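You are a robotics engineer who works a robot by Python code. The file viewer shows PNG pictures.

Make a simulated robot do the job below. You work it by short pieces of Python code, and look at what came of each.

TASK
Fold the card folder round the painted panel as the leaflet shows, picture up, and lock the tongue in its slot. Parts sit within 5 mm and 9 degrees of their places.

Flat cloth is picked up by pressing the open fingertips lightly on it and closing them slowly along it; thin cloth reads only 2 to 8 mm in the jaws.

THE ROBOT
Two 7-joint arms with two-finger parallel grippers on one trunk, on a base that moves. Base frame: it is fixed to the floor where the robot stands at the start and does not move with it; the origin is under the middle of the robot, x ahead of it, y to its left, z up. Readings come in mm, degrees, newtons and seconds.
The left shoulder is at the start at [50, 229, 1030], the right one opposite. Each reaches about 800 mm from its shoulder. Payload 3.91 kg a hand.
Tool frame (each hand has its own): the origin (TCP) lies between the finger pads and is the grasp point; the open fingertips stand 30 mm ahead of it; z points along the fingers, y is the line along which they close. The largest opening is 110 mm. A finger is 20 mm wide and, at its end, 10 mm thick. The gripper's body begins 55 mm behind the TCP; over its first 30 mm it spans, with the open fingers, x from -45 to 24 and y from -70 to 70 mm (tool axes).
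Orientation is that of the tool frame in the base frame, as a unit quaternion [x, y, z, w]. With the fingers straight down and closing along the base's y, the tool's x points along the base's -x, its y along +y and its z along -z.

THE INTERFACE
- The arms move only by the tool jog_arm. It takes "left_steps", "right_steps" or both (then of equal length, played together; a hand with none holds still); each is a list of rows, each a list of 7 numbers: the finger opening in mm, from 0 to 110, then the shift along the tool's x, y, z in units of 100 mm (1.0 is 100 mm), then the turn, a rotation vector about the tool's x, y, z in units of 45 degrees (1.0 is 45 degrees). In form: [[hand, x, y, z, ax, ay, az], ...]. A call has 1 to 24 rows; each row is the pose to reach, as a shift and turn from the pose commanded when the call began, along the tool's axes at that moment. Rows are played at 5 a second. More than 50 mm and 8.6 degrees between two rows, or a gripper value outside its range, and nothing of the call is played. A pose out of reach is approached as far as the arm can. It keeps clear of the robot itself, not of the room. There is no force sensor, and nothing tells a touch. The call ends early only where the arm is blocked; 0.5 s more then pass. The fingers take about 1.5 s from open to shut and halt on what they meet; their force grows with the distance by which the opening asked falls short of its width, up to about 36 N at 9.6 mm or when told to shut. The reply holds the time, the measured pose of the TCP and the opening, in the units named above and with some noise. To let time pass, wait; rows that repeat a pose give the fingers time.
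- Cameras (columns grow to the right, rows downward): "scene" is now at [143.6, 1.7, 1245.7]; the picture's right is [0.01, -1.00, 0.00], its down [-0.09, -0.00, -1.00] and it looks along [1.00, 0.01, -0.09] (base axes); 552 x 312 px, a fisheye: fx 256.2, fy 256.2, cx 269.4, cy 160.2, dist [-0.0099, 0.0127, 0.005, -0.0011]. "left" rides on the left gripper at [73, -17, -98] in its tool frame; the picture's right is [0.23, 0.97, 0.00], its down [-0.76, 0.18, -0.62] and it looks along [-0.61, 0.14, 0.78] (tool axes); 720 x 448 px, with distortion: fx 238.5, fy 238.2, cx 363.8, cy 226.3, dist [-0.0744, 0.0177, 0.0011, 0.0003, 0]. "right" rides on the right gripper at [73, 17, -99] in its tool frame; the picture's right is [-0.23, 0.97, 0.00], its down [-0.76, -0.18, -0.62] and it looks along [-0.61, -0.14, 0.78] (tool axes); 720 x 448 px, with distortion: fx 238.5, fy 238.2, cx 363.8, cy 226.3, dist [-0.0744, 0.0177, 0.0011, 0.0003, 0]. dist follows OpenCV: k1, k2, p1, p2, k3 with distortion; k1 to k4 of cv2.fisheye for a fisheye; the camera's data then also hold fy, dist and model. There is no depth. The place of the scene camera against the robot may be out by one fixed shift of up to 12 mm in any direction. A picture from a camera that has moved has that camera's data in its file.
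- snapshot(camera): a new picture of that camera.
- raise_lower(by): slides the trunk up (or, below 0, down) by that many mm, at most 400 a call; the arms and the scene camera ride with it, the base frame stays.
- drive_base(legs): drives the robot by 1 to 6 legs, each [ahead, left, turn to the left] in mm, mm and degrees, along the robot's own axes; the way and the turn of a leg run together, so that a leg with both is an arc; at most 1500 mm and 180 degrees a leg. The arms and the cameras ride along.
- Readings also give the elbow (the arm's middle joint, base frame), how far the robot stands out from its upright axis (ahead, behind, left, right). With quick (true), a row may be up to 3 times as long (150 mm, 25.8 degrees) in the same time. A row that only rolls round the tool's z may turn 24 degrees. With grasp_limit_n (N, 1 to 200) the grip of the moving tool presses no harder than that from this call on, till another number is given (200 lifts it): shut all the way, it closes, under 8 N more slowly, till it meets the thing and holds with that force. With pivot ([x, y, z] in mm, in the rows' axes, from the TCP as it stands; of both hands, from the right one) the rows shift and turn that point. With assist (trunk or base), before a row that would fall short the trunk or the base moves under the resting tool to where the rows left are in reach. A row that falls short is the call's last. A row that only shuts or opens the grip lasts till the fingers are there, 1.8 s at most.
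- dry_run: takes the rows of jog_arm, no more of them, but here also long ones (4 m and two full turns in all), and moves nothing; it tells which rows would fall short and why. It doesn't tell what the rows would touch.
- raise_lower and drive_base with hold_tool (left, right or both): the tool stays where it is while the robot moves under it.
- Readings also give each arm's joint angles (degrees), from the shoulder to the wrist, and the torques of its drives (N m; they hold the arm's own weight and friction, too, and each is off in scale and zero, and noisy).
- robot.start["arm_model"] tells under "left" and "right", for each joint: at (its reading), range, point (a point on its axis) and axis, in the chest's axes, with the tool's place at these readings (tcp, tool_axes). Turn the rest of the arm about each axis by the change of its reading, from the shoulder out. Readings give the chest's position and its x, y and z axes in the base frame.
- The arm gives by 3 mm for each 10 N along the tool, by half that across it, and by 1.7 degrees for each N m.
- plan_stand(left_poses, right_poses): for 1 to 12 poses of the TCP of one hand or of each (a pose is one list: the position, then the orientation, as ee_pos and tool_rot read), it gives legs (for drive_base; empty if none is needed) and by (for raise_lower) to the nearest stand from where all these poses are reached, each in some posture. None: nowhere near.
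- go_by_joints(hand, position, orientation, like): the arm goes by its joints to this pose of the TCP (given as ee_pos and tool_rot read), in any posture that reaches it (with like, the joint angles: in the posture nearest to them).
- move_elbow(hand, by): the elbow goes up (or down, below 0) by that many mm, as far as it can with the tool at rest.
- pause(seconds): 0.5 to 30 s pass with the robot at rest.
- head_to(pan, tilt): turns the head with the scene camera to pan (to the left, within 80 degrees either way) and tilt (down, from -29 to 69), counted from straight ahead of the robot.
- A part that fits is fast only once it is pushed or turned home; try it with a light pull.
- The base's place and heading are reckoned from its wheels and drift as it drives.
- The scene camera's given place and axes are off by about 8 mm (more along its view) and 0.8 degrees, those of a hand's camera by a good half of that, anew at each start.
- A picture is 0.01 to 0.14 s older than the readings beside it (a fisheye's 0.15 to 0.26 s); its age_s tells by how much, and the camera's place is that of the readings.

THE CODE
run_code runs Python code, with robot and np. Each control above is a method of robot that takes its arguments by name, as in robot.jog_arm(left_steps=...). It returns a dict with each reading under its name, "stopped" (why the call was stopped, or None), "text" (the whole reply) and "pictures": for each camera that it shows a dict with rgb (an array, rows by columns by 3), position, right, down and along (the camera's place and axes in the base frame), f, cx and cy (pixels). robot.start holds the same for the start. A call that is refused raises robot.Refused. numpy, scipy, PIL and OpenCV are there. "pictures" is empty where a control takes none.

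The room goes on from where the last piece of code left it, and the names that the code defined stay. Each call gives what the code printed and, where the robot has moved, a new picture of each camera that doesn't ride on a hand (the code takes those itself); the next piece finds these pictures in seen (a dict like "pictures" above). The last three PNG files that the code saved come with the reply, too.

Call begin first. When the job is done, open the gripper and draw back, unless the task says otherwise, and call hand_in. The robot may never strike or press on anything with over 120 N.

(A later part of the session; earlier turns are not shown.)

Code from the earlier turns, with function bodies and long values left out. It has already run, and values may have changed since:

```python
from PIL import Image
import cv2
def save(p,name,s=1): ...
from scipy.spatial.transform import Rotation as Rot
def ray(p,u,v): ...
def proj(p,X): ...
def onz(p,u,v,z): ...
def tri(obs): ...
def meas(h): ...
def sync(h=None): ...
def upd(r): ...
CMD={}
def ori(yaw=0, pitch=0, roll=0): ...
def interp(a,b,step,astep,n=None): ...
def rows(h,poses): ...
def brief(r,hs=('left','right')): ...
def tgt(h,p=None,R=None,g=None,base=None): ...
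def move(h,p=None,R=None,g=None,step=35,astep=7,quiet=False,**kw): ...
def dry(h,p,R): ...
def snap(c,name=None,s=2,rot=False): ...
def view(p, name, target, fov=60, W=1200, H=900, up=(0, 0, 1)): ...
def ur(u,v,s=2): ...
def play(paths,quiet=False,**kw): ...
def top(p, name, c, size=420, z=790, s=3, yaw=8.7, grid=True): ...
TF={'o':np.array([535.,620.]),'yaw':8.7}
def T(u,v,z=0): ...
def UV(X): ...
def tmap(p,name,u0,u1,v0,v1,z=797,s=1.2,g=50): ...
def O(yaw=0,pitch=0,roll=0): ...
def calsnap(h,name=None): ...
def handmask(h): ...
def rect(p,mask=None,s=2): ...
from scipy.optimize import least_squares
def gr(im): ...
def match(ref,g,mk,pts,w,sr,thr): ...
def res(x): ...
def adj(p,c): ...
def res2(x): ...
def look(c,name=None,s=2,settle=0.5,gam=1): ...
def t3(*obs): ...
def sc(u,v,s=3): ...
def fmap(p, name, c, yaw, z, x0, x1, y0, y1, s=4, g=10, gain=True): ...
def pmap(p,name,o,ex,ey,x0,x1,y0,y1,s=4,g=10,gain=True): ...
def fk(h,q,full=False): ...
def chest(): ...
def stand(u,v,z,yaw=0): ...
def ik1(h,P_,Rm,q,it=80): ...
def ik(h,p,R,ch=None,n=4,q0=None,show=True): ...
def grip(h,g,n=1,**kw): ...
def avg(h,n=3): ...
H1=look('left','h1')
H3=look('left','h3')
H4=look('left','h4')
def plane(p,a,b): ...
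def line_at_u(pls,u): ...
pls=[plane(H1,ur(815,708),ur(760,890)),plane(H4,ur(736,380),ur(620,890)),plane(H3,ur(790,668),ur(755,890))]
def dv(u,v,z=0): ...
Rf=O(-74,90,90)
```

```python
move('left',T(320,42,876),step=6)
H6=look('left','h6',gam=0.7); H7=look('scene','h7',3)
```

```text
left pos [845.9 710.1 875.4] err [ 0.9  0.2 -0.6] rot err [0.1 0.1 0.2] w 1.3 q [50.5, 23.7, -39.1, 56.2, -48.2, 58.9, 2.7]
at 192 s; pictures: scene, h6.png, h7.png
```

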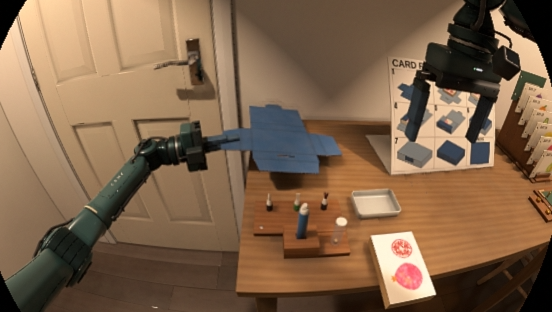

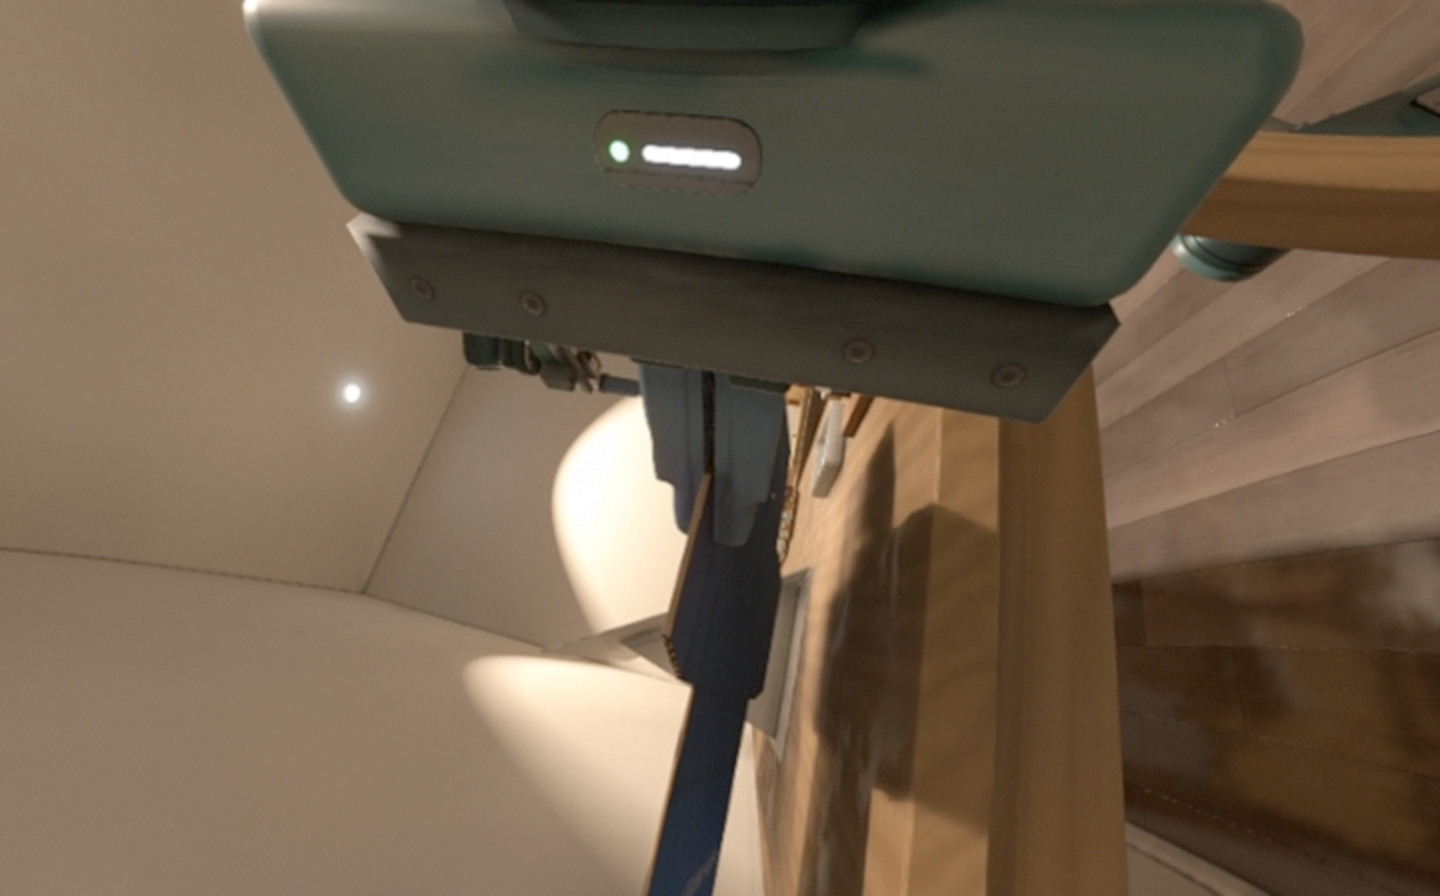

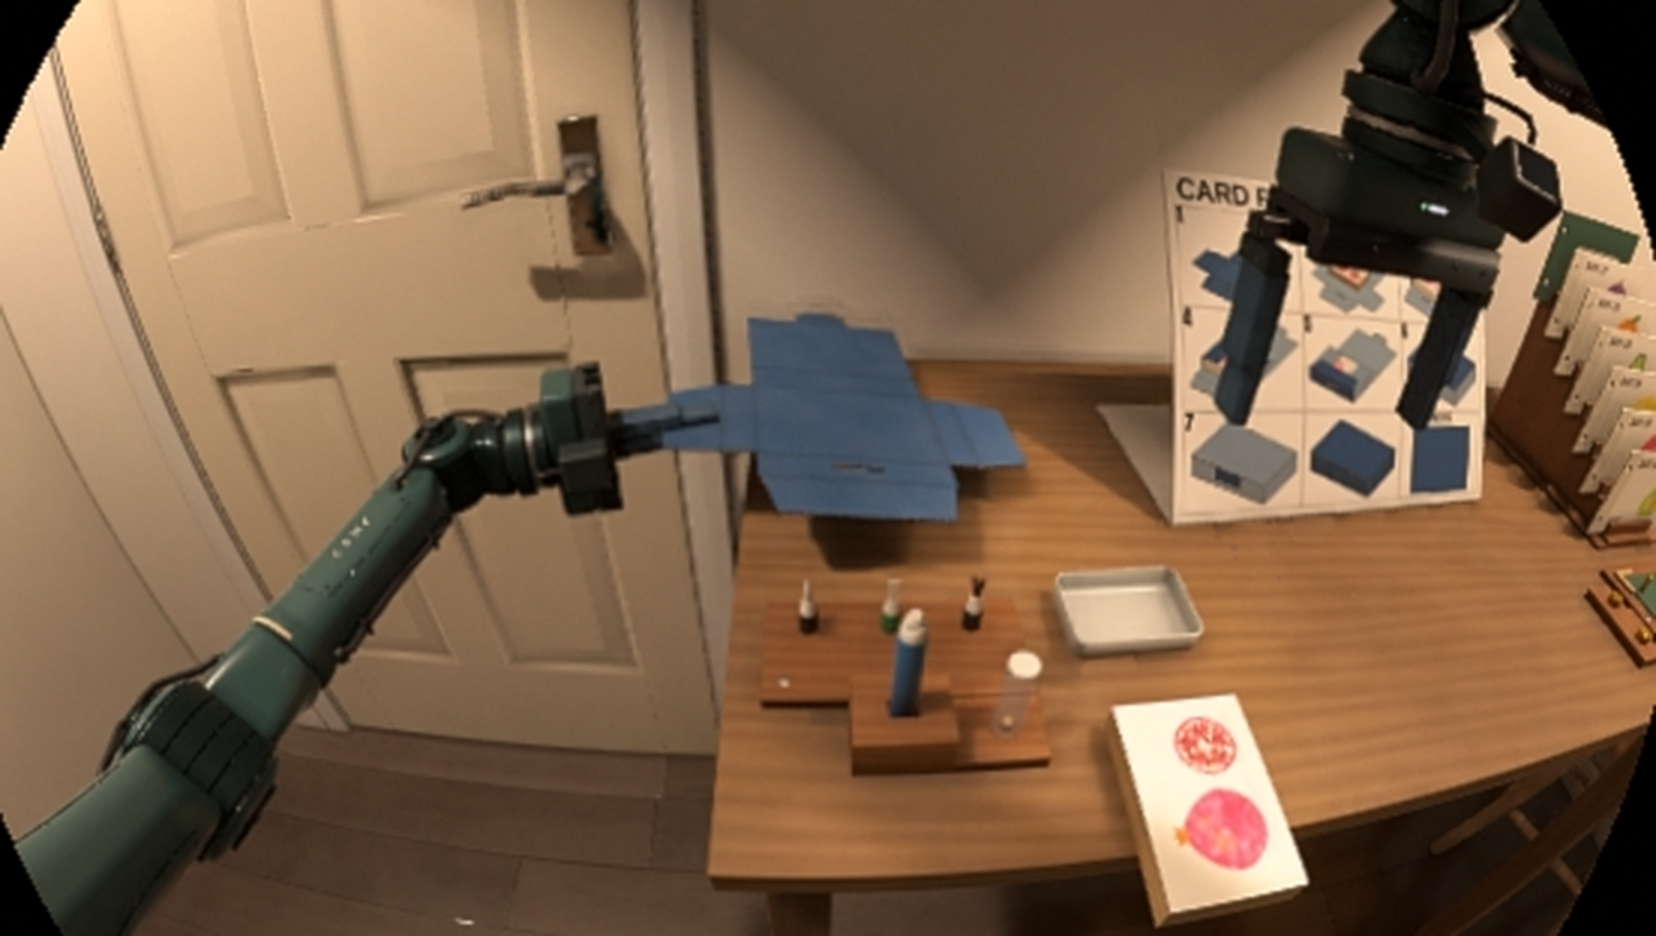

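```python
grip('left',0,1,grasp_limit_n=30)
move('left',T(300,50,1010),step=14,quiet=True)
move('right',T(60,-400,1080),O(0,0),quiet=True)
move('left',T(110,100,1010),O(-79.7,90,90),step=16)
r=upd(robot.head_to(pan=0,tilt=45))
r=upd(robot.drive_base(legs=[[-60,0,0]])); sync(); CMD['left'][2]=0
H7=look('scene','h7',3); print(UV(chest()[0]),r['stands out'])
```

```text
left width 1.1
left pos [ 629.5  735.6 1009.8] err [ 0.9  0.1 -0.2] rot err [ 0.   0.3 -0. ] w 1.1 q [31.2, 62.2, -26.2, 116.4, -36.4, 45.2, 25.0]
[-368.7  -52.6 1049.6] [499.0, 295.0, 573.0, 573.0]
at 202 s; pictures: scene, h7.png
```

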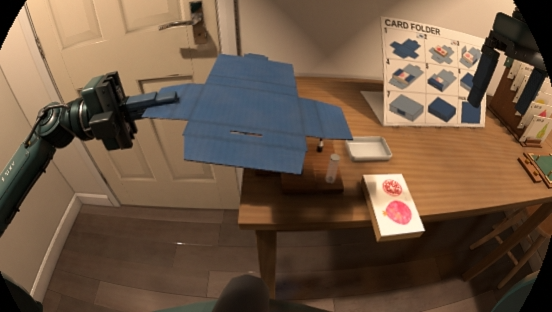

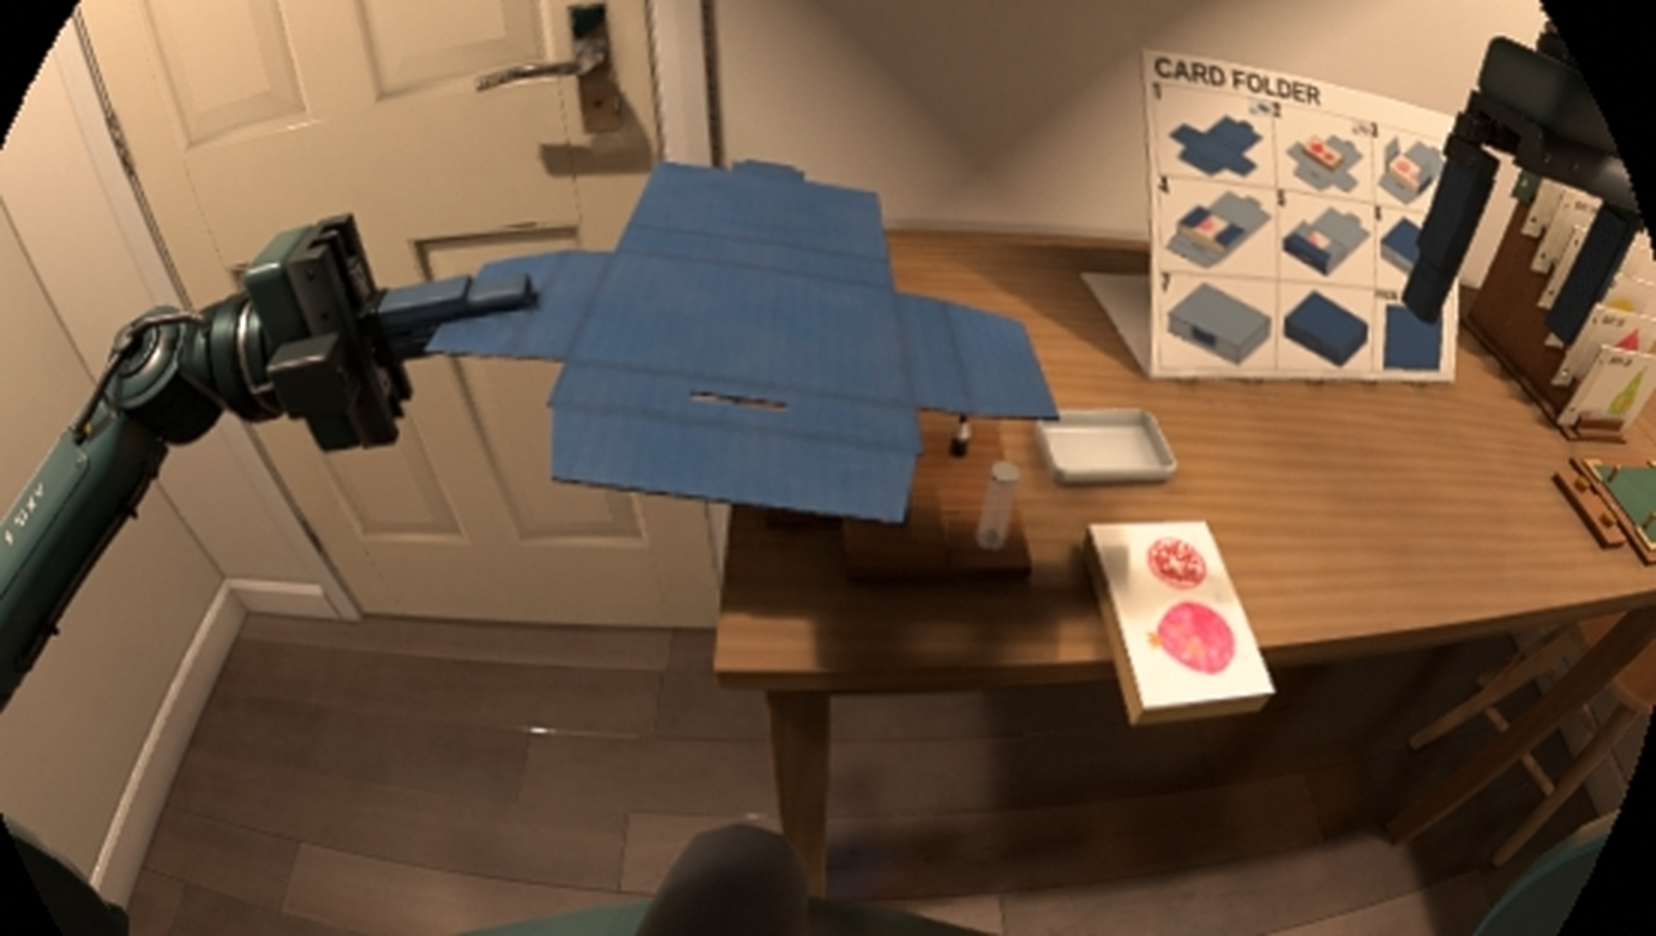

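```python
move('right',T(20,-350,1060),O(0,0),quiet=True)
r=upd(robot.drive_base(legs=[[0,-505,0]])); sync(); CMD['left'][2]=0; print(UV(chest()[0]),r['robot x, y, heading'],r['stopped'])
move('left',T(50,-420,940),O(-79.7,90,90),step=16)
H7=look('scene','h7',3)
move('right',T(90,-760,1000),O(70,25),quiet=True)
H8=look('right','h8')
```

```text
[-369.7 -551.6 1048.5] [255.2, 19.7, 8.7] None
left pos [649.7 211.8 940.2] err [ 1.7 -0.6  0.2] rot err [ 0.1  0.2 -0.1] w 1.1 q [24.0, 56.9, -29.5, 114.2, -39.6, 43.9, 15.7]
clock: 212.1
left_ee_pos: [649.4, 212.1, 940.0]
left_tool_rot: [0.698, 0.118, 0.114, 0.697]
left_gripper_width: 1.1
left_joint angles: [24.5, 57.2, -29.5, 114.5, -39.6, 43.8, 16.4]
left_joint torques: [8.16, 4.4, 4.97, 1.1, 0.85, -0.5, -0.22]
left_elbow: [322.6, 518.1, 893.6]
right_ee_pos: [719.7, -151.0, 1020.0]
right_tool_rot: [-0.45, 0.881, 0.094, 0.115]
right_gripper_width: 109.8
right_joint angles: [91.5, 57.6, -61.9, 107.5, -78.0, 100.6, -172.4]
right_joint torques: [9.57, 0.6, 6.05, -0.52, 0.02, -0.4, -0.07]
right_elbow: [553.5, -423.9, 1059.7]
right hand out of reach, approached as far as the arm can: row 8 (row 8: joint 7 at its end (1 is at the shoulder); short by 9.0 mm and 5.0 degrees)
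right joints allow a turn about the tool's z of: [350.0, 0.0]
trunk travel left (down, up): [-269.0, 234.0]
robot x, y, heading: [255.2, 19.8, 8.7]
stands out: [499.0, 295.0, 559.0, 552.0]
chest position: [254.3, 17.9, 1044.5]
chest axes: [[0.9888, 0.149, -0.0001], [-0.149, 0.9888, 0.0], [0.0001, 0.0, 1.0]]
head pan, tilt: [0.1, 45.1]
right pos [ 719.7 -151.  1020. ] err [-19.2 -33.4  20. ] rot err [ -6.2   6.6 -23.8] w 109.8 q [91.5, 57.6, -61.9, 107.5, -78.0, 100.6, -172.4]
Traceback (most recent call last):
  File "code43", line 6, in <module>
    move('right',T(90,-760,1000),O(70,25),quiet=True)
    ~~~~^^^^^^^^^^^^^^^^^^^^^^^^^^^^^^^^^^^^^^^^^^^^^
  File "code4", line 42, in move
    return play({h:interp(CMD[h],tgt(h,p,R,g),step,astep)},quiet=quiet,**kw)
  File "code11", line 12, in play
    raise RuntimeError('stopped/short: '+str(r['stopped'])+str(short))
RuntimeError: stopped/short: None['right hand out of reach, approached as far as the arm can']
at 212 s; pictures: scene, h7.png
```

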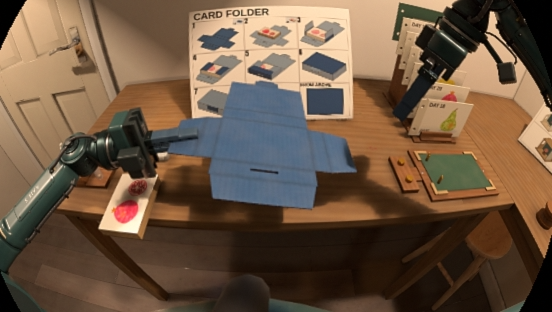

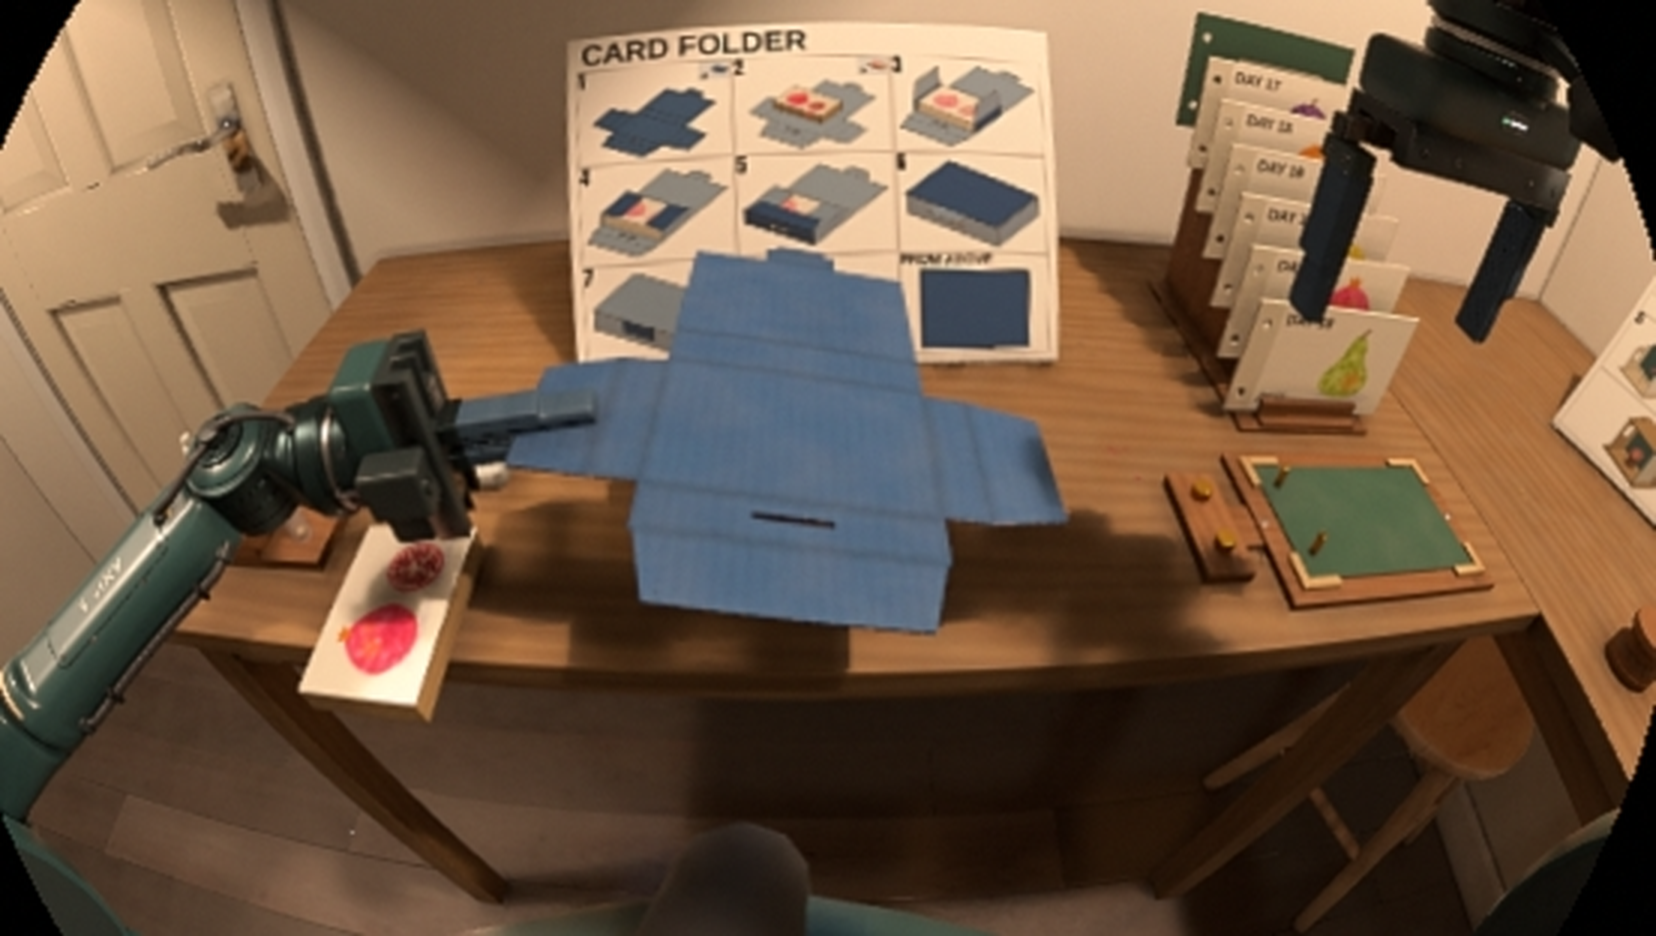

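```python
CMD['right'][2]=110
FD=dict(a=75.,b=50.5,sw=27.,sf=44.,sy=49.,sy2=41.,fw=29.5,ff=40.,fx=72.,fx2=63.,bw=30.,lid=105.,nk=19.,nx=25.5,tp=7.,tx=18.5,tx2=17.,s0=10.8,s1=15.2,sx=20.)
HN=['L1','L2','R1','R2','F1','F2','B1','B2','B3','B4']
def fmodel(ang,D=None):
    D=D or FD; A={k:np.radians(ang.get(k,0)) for k in HN}; V={}
    def chain(out,lat,d0,segs):
        out=np.array(out,float);lat=np.array(lat,float);p=out*d0;th=0;z=np.array([0,0,1.])
        for nm,L,w0,w1 in segs:
            th+=A[nm]; d=out*np.cos(th)+z*np.sin(th); q=p+d*L
            V[nm+'a-']=p-lat*w0;V[nm+'a+']=p+lat*w0;V[nm+'b-']=q-lat*w1;V[nm+'b+']=q+lat*w1
            if nm=='F1':
                for k,s in (('a',D['s0']),('b',D['s1'])): V['S'+k+'-']=p+d*s-lat*D['sx'];V['S'+k+'+']=p+d*s+lat*D['sx']
            p=q
    chain([-1,0,0],[0,1,0],D['a'],[('L1',D['sw'],D['sy'],D['sy']),('L2',D['sf'],D['sy'],D['sy2'])])
    chain([1,0,0],[0,1,0],D['a'],[('R1',D['sw'],D['sy'],D['sy']),('R2',D['sf'],D['sy'],D['sy2'])])
    chain([0,-1,0],[1,0,0],D['b'],[('F1',D['fw'],D['a'],D['a']),('F2',D['ff'],D['fx'],D['fx2'])])
    chain([0,1,0],[1,0,0],D['b'],[('B1',D['bw'],D['a'],D['a']),('B2',D['lid'],D['a'],D['a']),('B3',D['nk'],D['nx'],D['nx']),('B4',D['tp'],D['tx'],D['tx2'])])
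    return V
# folder state: u,v,z of base centre (top face), yaw (0: lid along +u), tilt about local x, y
FS=dict(u=55,v=-560,z=920,yaw=0,rx=0,ry=8)
def fframe(S=None):
    S=S or FS
    R=Rot.from_euler('z',TF['yaw']+S['yaw']-90,degrees=True)*Rot.from_euler('yx',[S.get('ry',0),S.get('rx',0)],degrees=True)
    return T(S['u'],S['v'],S['z']),R
def FW(x,S=None):
    o,R=fframe(S); return o+R.apply(np.array(x,float))
def FL(X,S=None):
    o,R=fframe(S); return R.inv().apply(np.array(X,float)-o)
def fverts(S=None,D=None):
    S=S or FS; V=fmodel(S,D); W=FW(np.array(list(V.values())),S); return dict(zip(V,W))
def ffit(obs,free,S=None,prior=None,quiet=False):
    S=dict(S or FS); x0=np.array([S.get(k,0.) for k in free],float)
    def f(x):
        s=dict(S);s.update(zip(free,x));V=fverts(s)
        return np.concatenate([proj(p,V[n])[0]-np.array(uv) for p,n,uv in obs]+[(x-x0)*0.01])
    s_=least_squares(f,x0,loss='soft_l1'); S.update(zip(free,map(float,s_.x)))
    if not quiet: print({k:round(S[k],1) for k in free},'res',np.round(np.linalg.norm(s_.fun[:2*len(obs)].reshape(-1,2),axis=1),1))
    return S
def fedges(S=None):
    V=fverts(S);E=[]
    for n in HN+['S']:
        q=[V[n+'a-'],V[n+'a+'],V[n+'b+'],V[n+'b-']]
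        E+=[(q[i],q[(i+1)%4]) for i in range(4)]
    return E
def draw(p,E,s=1,im=None,col=(255,0,0)):
    im=p['rgb'].copy() if im is None else im
    for a,b in E:
        q=proj(p,np.linspace(a,b,8))
        if np.abs(q).max()<5000: cv2.polylines(im,[np.round(((q+.5)*s-.5)*8).astype(np.int32)],False,col,1,cv2.LINE_AA,3)
    return im
def show(p,name,target=None,size=400,S=None,over=True,W=1200,H=900,gam=0.8,extra=(),up=(0,0,1)):
    target=FW([0,0,0],S) if target is None else np.array(target,float)
    d=np.linalg.norm(target-p['position']); q=view(p,None,target,fov=2*np.degrees(np.arctan(size/2/d)),W=W,H=H,up=up)
    im=(255*(q['rgb']/255.)**gam).astype(np.uint8)
    if over: im=draw(q,fedges(S),im=im)
    if len(extra): im=draw(q,extra,im=im,col=(0,255,0))
    if name: Image.fromarray(im).save(name+'.png')
    q['im']=im
    return q
move('right',T(70,-740,1010),O(40,20),quiet=True)
H8=look('right'); H7=look('scene')
q1=show(H8,'q1',over=False,size=500); q2=show(H7,'q2',over=False,size=400)
```

```text
at 215 s; pictures: scene, q1.png, q2.png
```

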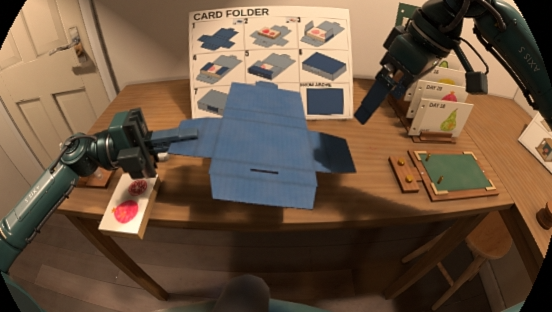

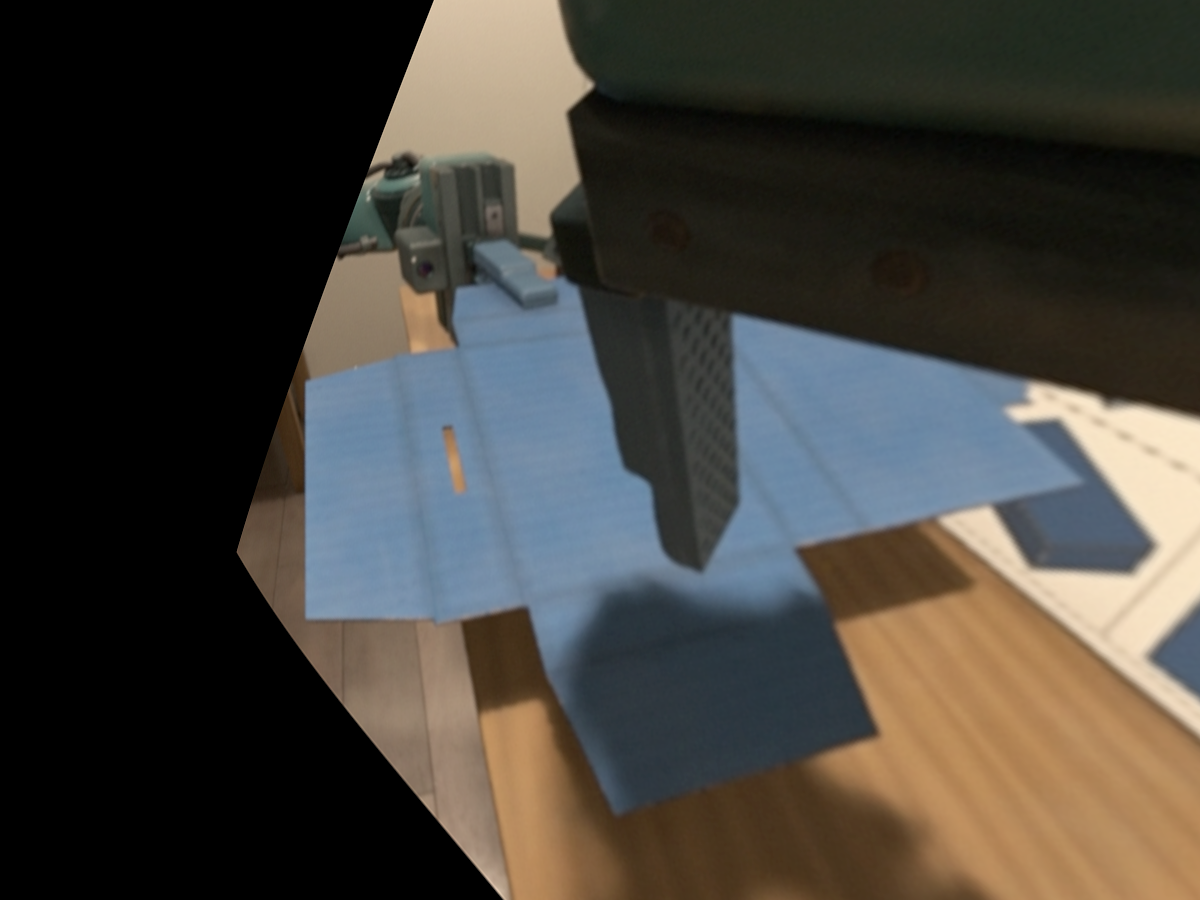

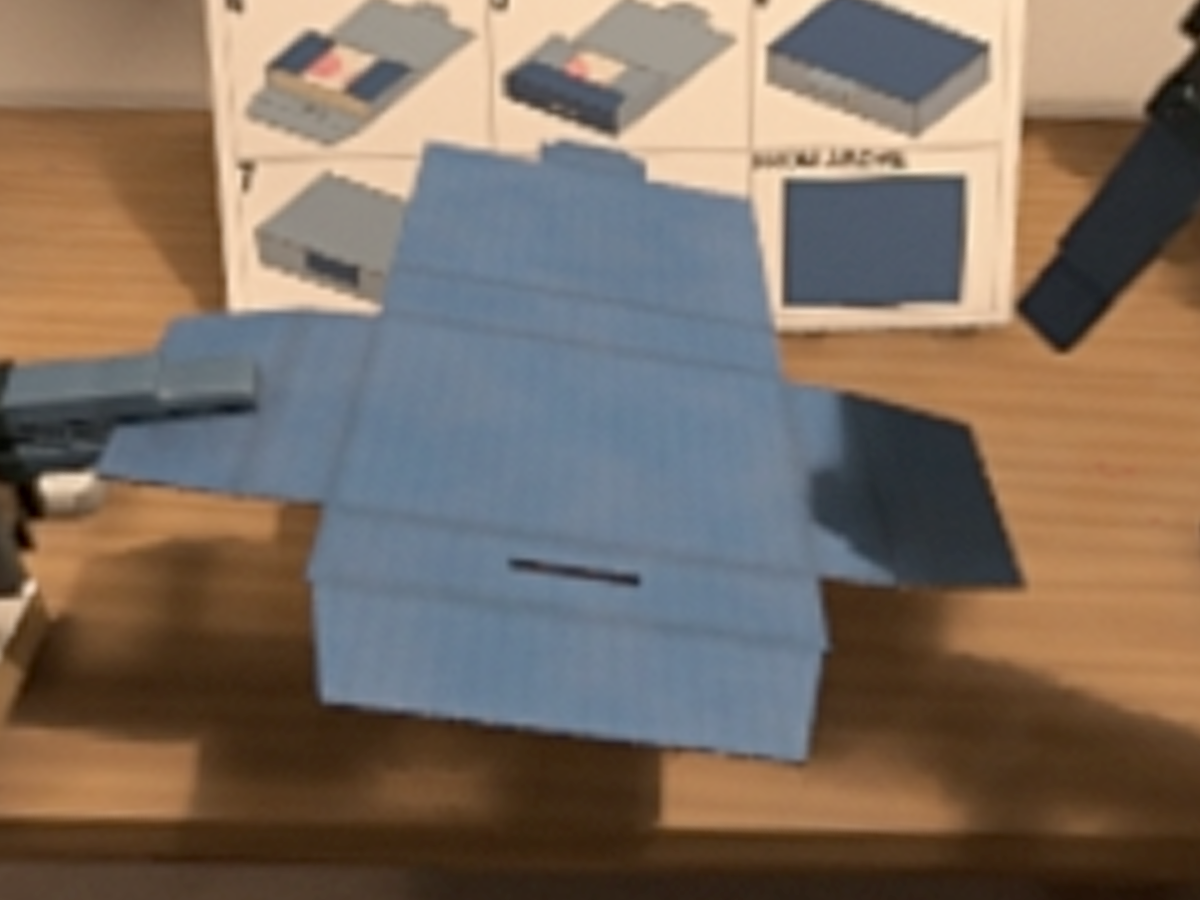

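```python
obs=[(q1,'R2b-',(617,815)),(q1,'R2b+',(879,735)),(q1,'R1a-',(527,606)),(q1,'R1a+',(795,548)),(q1,'F2b+',(305,618)),(q1,'F2b-',(306,380)),(q1,'F1b+',(437,624)),(q1,'B2b+',(1083,483)),(q1,'Sa-',(452,425)),(q1,'Sb+',(456,493)),
(q2,'R2b-',(1026,589)),(q2,'R2b+',(971,425)),(q2,'R1a-',(817,578)),(q2,'R1a+',(780,383)),(q2,'F2b+',(806,761)),(q2,'F2b-',(321,702)),(q2,'B2b+',(752,200)),(q2,'B2b-',(426,143)),(q2,'L2b-',(95,474)),(q2,'L2b+',(172,322)),(q2,'L1a-',(324,503)),(q2,'L1a+',(381,316))]
FS=ffit(obs,['u','v','z','yaw','rx','ry','L1','R1','F1','B1'])
V=fverts(); print(UV(V['R2b-']),UV(V['R2b+']),UV(V['R2a-']),UV(V['L2b-']),UV(V['L2b+']),UV(meas('left')[0]))
show(H8,'q1',size=500); show(H7,'q2',size=400)
for roll in (90,-90):
    print(roll); ik('right',T(60,-710,900),O(80,90,roll),n=3); ik('right',T(60,-700,930),O(80,40,roll),n=3)
```

```text
{'u': 59.0, 'v': -553.2, 'z': 922.6, 'yaw': -0.2, 'rx': -0.6, 'ry': 10.6, 'L1': -8.1, 'R1': 0.2, 'F1': 0.6, 'B1': 0.4} res [0.8 2.3 3.5 4.2 2.  2.6 1.8 2.7 0.4 1.8 3.8 2.9 5.4 2.2 3.7 1.6 1.2 1.5
 1.1 1.9 2.5 3. ]
[  17.3 -696.6  896.3] [  99.3 -696.9  895.5] [   9.5 -653.3  904.3] [  18.7 -408.5  940. ] [ 100.7 -408.7  939.2] [  51.4 -420.5  940. ]
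90
   margin 18 [  11   34   -4  108  -63   68 -154] elbow [-249. -952.  794.]
   margin 23 [  77   69 -101  108   12   43  149] elbow [ -196. -1065.  1011.]
   margin 29 [  73   60  -63  115  -75   69 -118] elbow [ -152. -1040.  1002.]
-90
   margin 36 [ 62  70 -84 108   2  43 -24] elbow [ -206. -1066.   987.]
   margin 36 [ 42  67 -59 108 -12  44 -12] elbow [ -221. -1061.   949.]
   margin 29 [ 99  62 -95 115 -64  56  57] elbow [ -159. -1047.  1068.]
at 215 s; pictures: q1.png, q2.png
```

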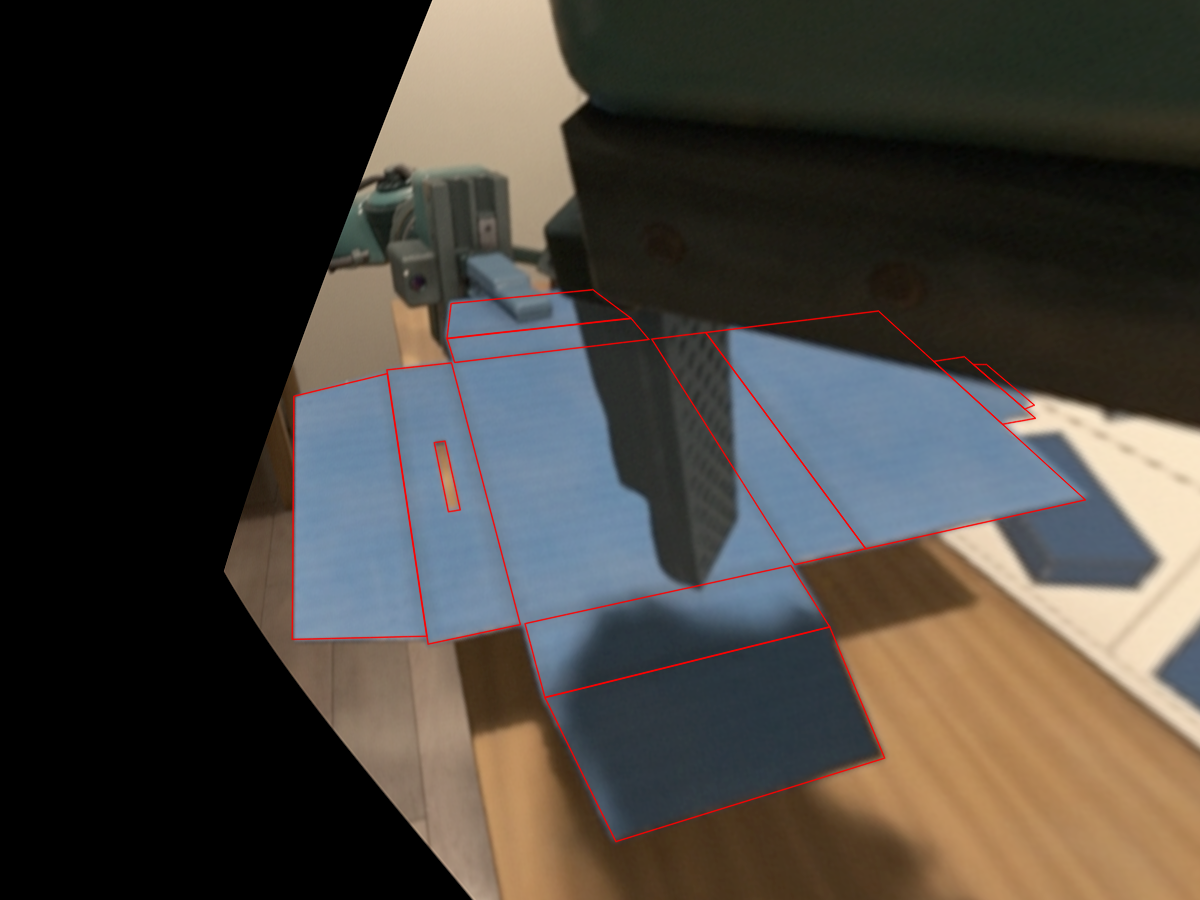

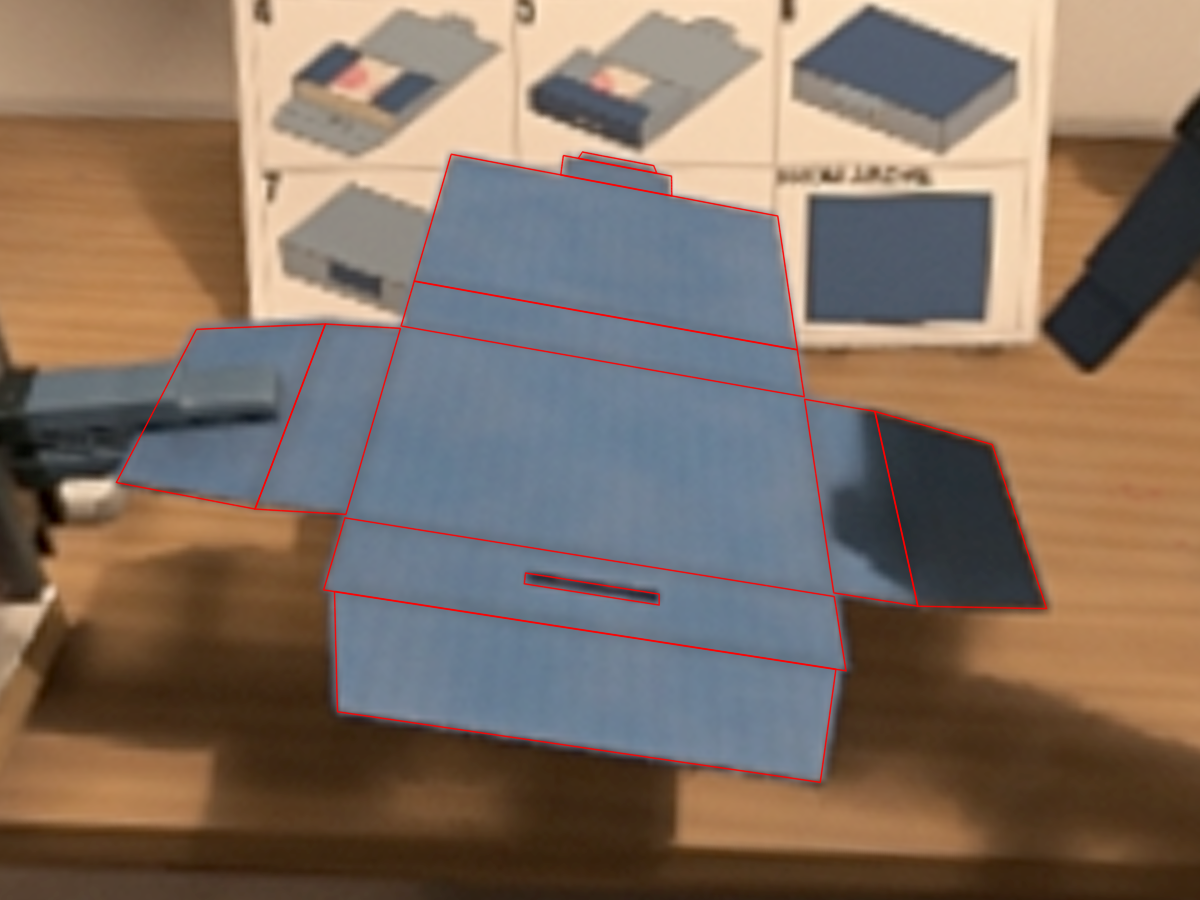

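```python
def rotp(pose,pt,axis,ang,g=None):
    Q=Rot.from_rotvec(np.array(axis)/np.linalg.norm(axis)*np.radians(ang))
    return [pt+Q.apply(pose[0]-pt),Q*pose[1],pose[2] if g is None else g]
def arc(h,pt,axis,ang,astep=4,**kw):
    n=int(np.ceil(abs(ang)/astep)); c=CMD[h]
    return play({h:[rotp(c,pt,axis,ang*t/n) for t in range(1,n+1)]},**kw)
def mkR(z,y):
    z=np.array(z,float);z/=np.linalg.norm(z);y=np.array(y,float);y-=z*(y@z);y/=np.linalg.norm(y)
    return Rot.from_matrix(np.stack([np.cross(y,z),y,z],1))
def FDIR(d,S=None): return fframe(S)[1].apply(np.array(d,float))
move('left',CMD['left'][0]+[0,0,40],step=10,quiet=True); FS['z']+=40
print(O(90,90,-90).apply([0,1,0]))
Rr=mkR(FDIR([-1,0.15,0]),FDIR([0,0,-1]))
move('right',T(60,-790,1000),O(20,30,-40),quiet=True)
move('right',FW([195,-6,-0.7]),Rr,g=30)
H8=look('right'); H7=look('scene')
show(H8,'q1',FW([120,0,0]),size=250); show(H7,'q2',size=500);
```

```text
[-0. -0. -1.]
clock: 216.8
left_ee_pos: [649.1, 212.2, 978.7]
left_tool_rot: [0.698, 0.118, 0.114, 0.697]
left_gripper_width: 1.1
left_joint angles: [31.0, 59.6, -29.5, 117.1, -39.5, 42.5, 24.1]
left_joint torques: [8.44, 5.14, 5.44, 0.73, 0.77, -0.58, -0.2]
left_elbow: [327.8, 527.6, 902.8]
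right_ee_pos: [713.1, -132.8, 1003.6]
right_tool_rot: [-0.496, 0.839, 0.009, 0.226]
right_gripper_width: 109.8
right_joint angles: [96.1, 61.4, -69.1, 120.9, -89.3, 89.7, -172.4]
right_joint torques: [8.19, -0.28, 6.86, -1.13, -0.32, -0.46, -0.08]
right_elbow: [538.6, -436.8, 1063.0]
right hand out of reach, approached as far as the arm can: row 3 (row 3: joint 7 at its end (1 is at the shoulder); short by 6.0 mm and 3.0 degrees)
right joints allow a turn about the tool's z of: [340.0, 0.0]
trunk travel left (down, up): [-265.0, 238.0]
robot x, y, heading: [255.2, 19.9, 8.7]
stands out: [498.0, 295.0, 566.0, 559.0]
chest position: [253.7, 18.6, 1038.5]
chest axes: [[0.9888, 0.1491, -0.0002], [-0.1491, 0.9888, 0.0], [0.0001, 0.0001, 1.0]]
head pan, tilt: [0.1, 45.1]
right pos [ 713.1 -132.8 1003.6] err [-0.7 19.   3.6] rot err [ 2.7  6.1 -6.2] w 109.8 q [96.1, 61.4, -69.1, 120.9, -89.3, 89.7, -172.4]
Traceback (most recent call last):
  File "code46", line 15, in <module>
    move('right',T(60,-790,1000),O(20,30,-40),quiet=True)
    ~~~~^^^^^^^^^^^^^^^^^^^^^^^^^^^^^^^^^^^^^^^^^^^^^^^^^
  File "code4", line 42, in move
    return play({h:interp(CMD[h],tgt(h,p,R,g),step,astep)},quiet=quiet,**kw)
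  File "code11", line 12, in play
    raise RuntimeError('stopped/short: '+str(r['stopped'])+str(short))
RuntimeError: stopped/short: None['right hand out of reach, approached as far as the arm can']
at 217 s; pictures: scene
```

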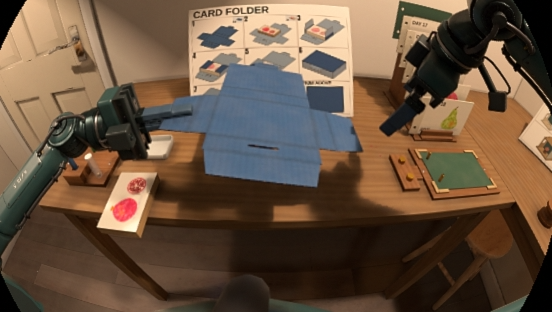

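```python
CMD['right'][2]=60
def via(h,wps,step=35,astep=8,**kw):
    ps=[];c=CMD[h]
    for w in wps:
        t=tgt(h,*w,base=c); ps+=interp(c,t,step,astep); c=t
    return play({h:ps},**kw)
via('right',[(T(40,-830,1020),O(10,10,40)),(T(40,-830,1020),O(10,10,130)),(T(40,-820,1010),O(50,40,230)),(FW([200,-6,-0.7]),Rr,30)])
H8=look('right'); H7=look('scene')
show(H8,'q1',FW([120,0,0]),size=250); show(H7,'q2',size=500);
```

```text
right pos [ 699.3 -113.4  923.9] err [-0.5 -0.2 -1.2] rot err [-0.   0.   0.2] w 29.5 q [54.5, 72.9, -76.2, 104.5, 10.9, 55.3, -27.0]
at 227 s; pictures: scene, q1.png, q2.png
```

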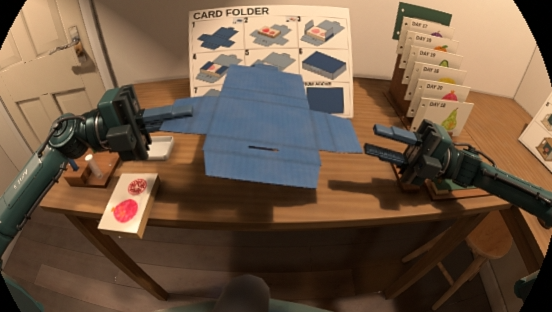

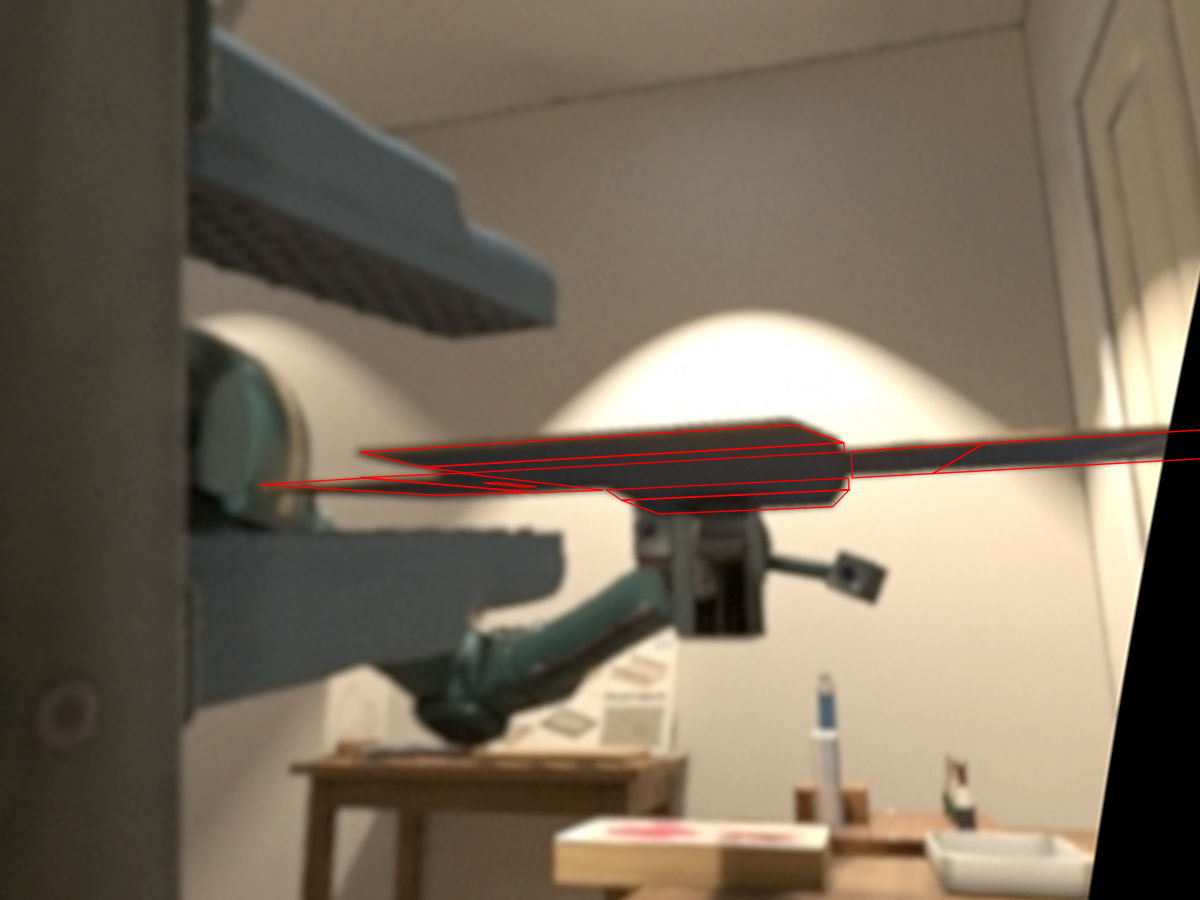

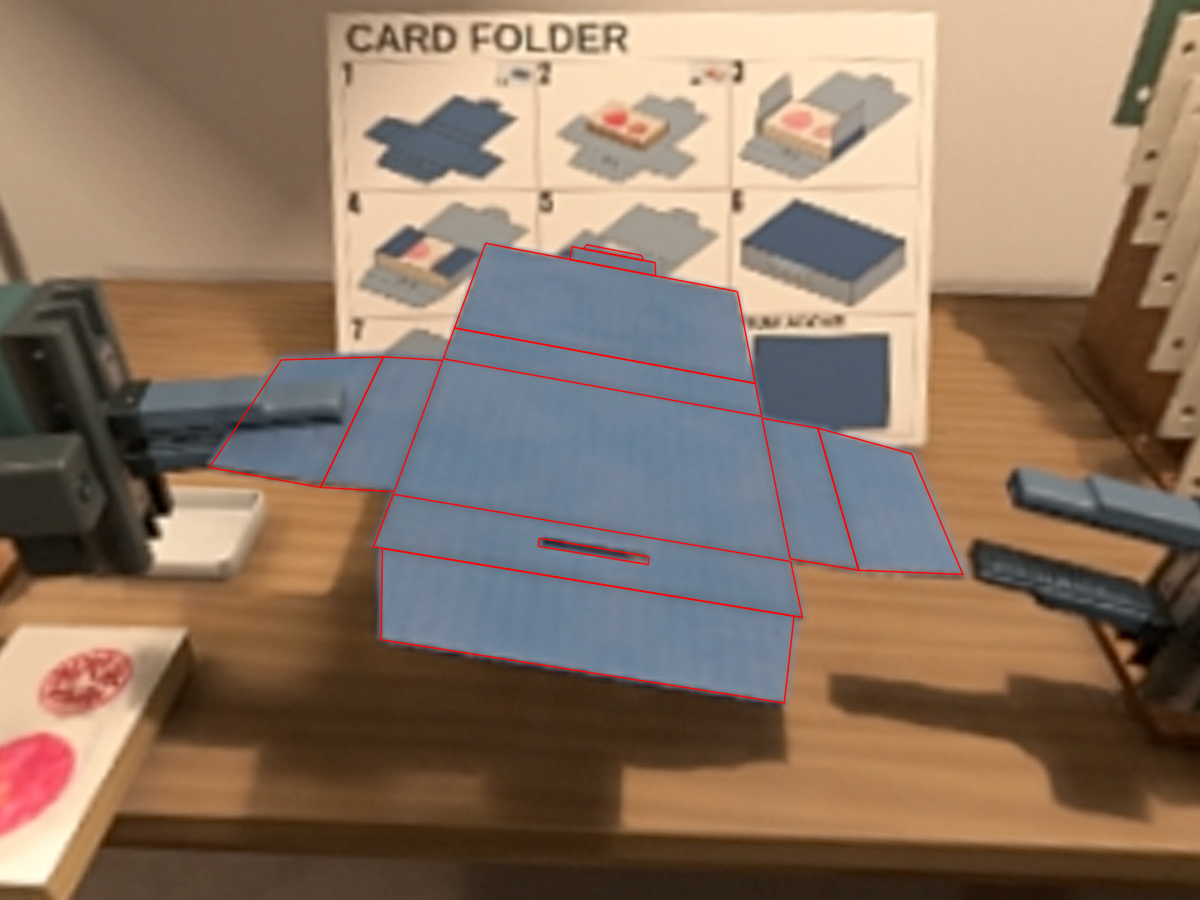

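```python
move('right',FW([118,0,-0.7]),g=20,step=15,quiet=True)
grip('right',0,2,grasp_limit_n=8)
tq0=avg('right',2)
arc('right',FW([75,0,-0.7]),FDIR([0,-1,0]),50,astep=3)
tq1=avg('right',2); print(tq0,tq1)
H7=look('scene'); FS['R1']=50; show(H7,'q2',size=500);
grip('right',40,2)
H9=look('scene'); show(H9,'q3',size=500);
```

```text
right width 1.9
right pos [693.3 -23.5 975.5] err [0.3 0.1 0.2] rot err [0.2 0.3 0. ] w 1.9 q [116.1, 58.9, -111.2, 116.5, -47.7, 41.2, 44.4]
(array([  58.7, -668.5,  939.8]), [8.56, 3.86, 6.94, 1.84, 0.52, 0.49, -0.02]) (array([  58.9, -660. ,  975.6]), [8.7, -1.94, 6.68, -1.18, 0.3, -0.42, -0.02])
right width 39.6
at 238 s; pictures: scene, q2.png, q3.png
```

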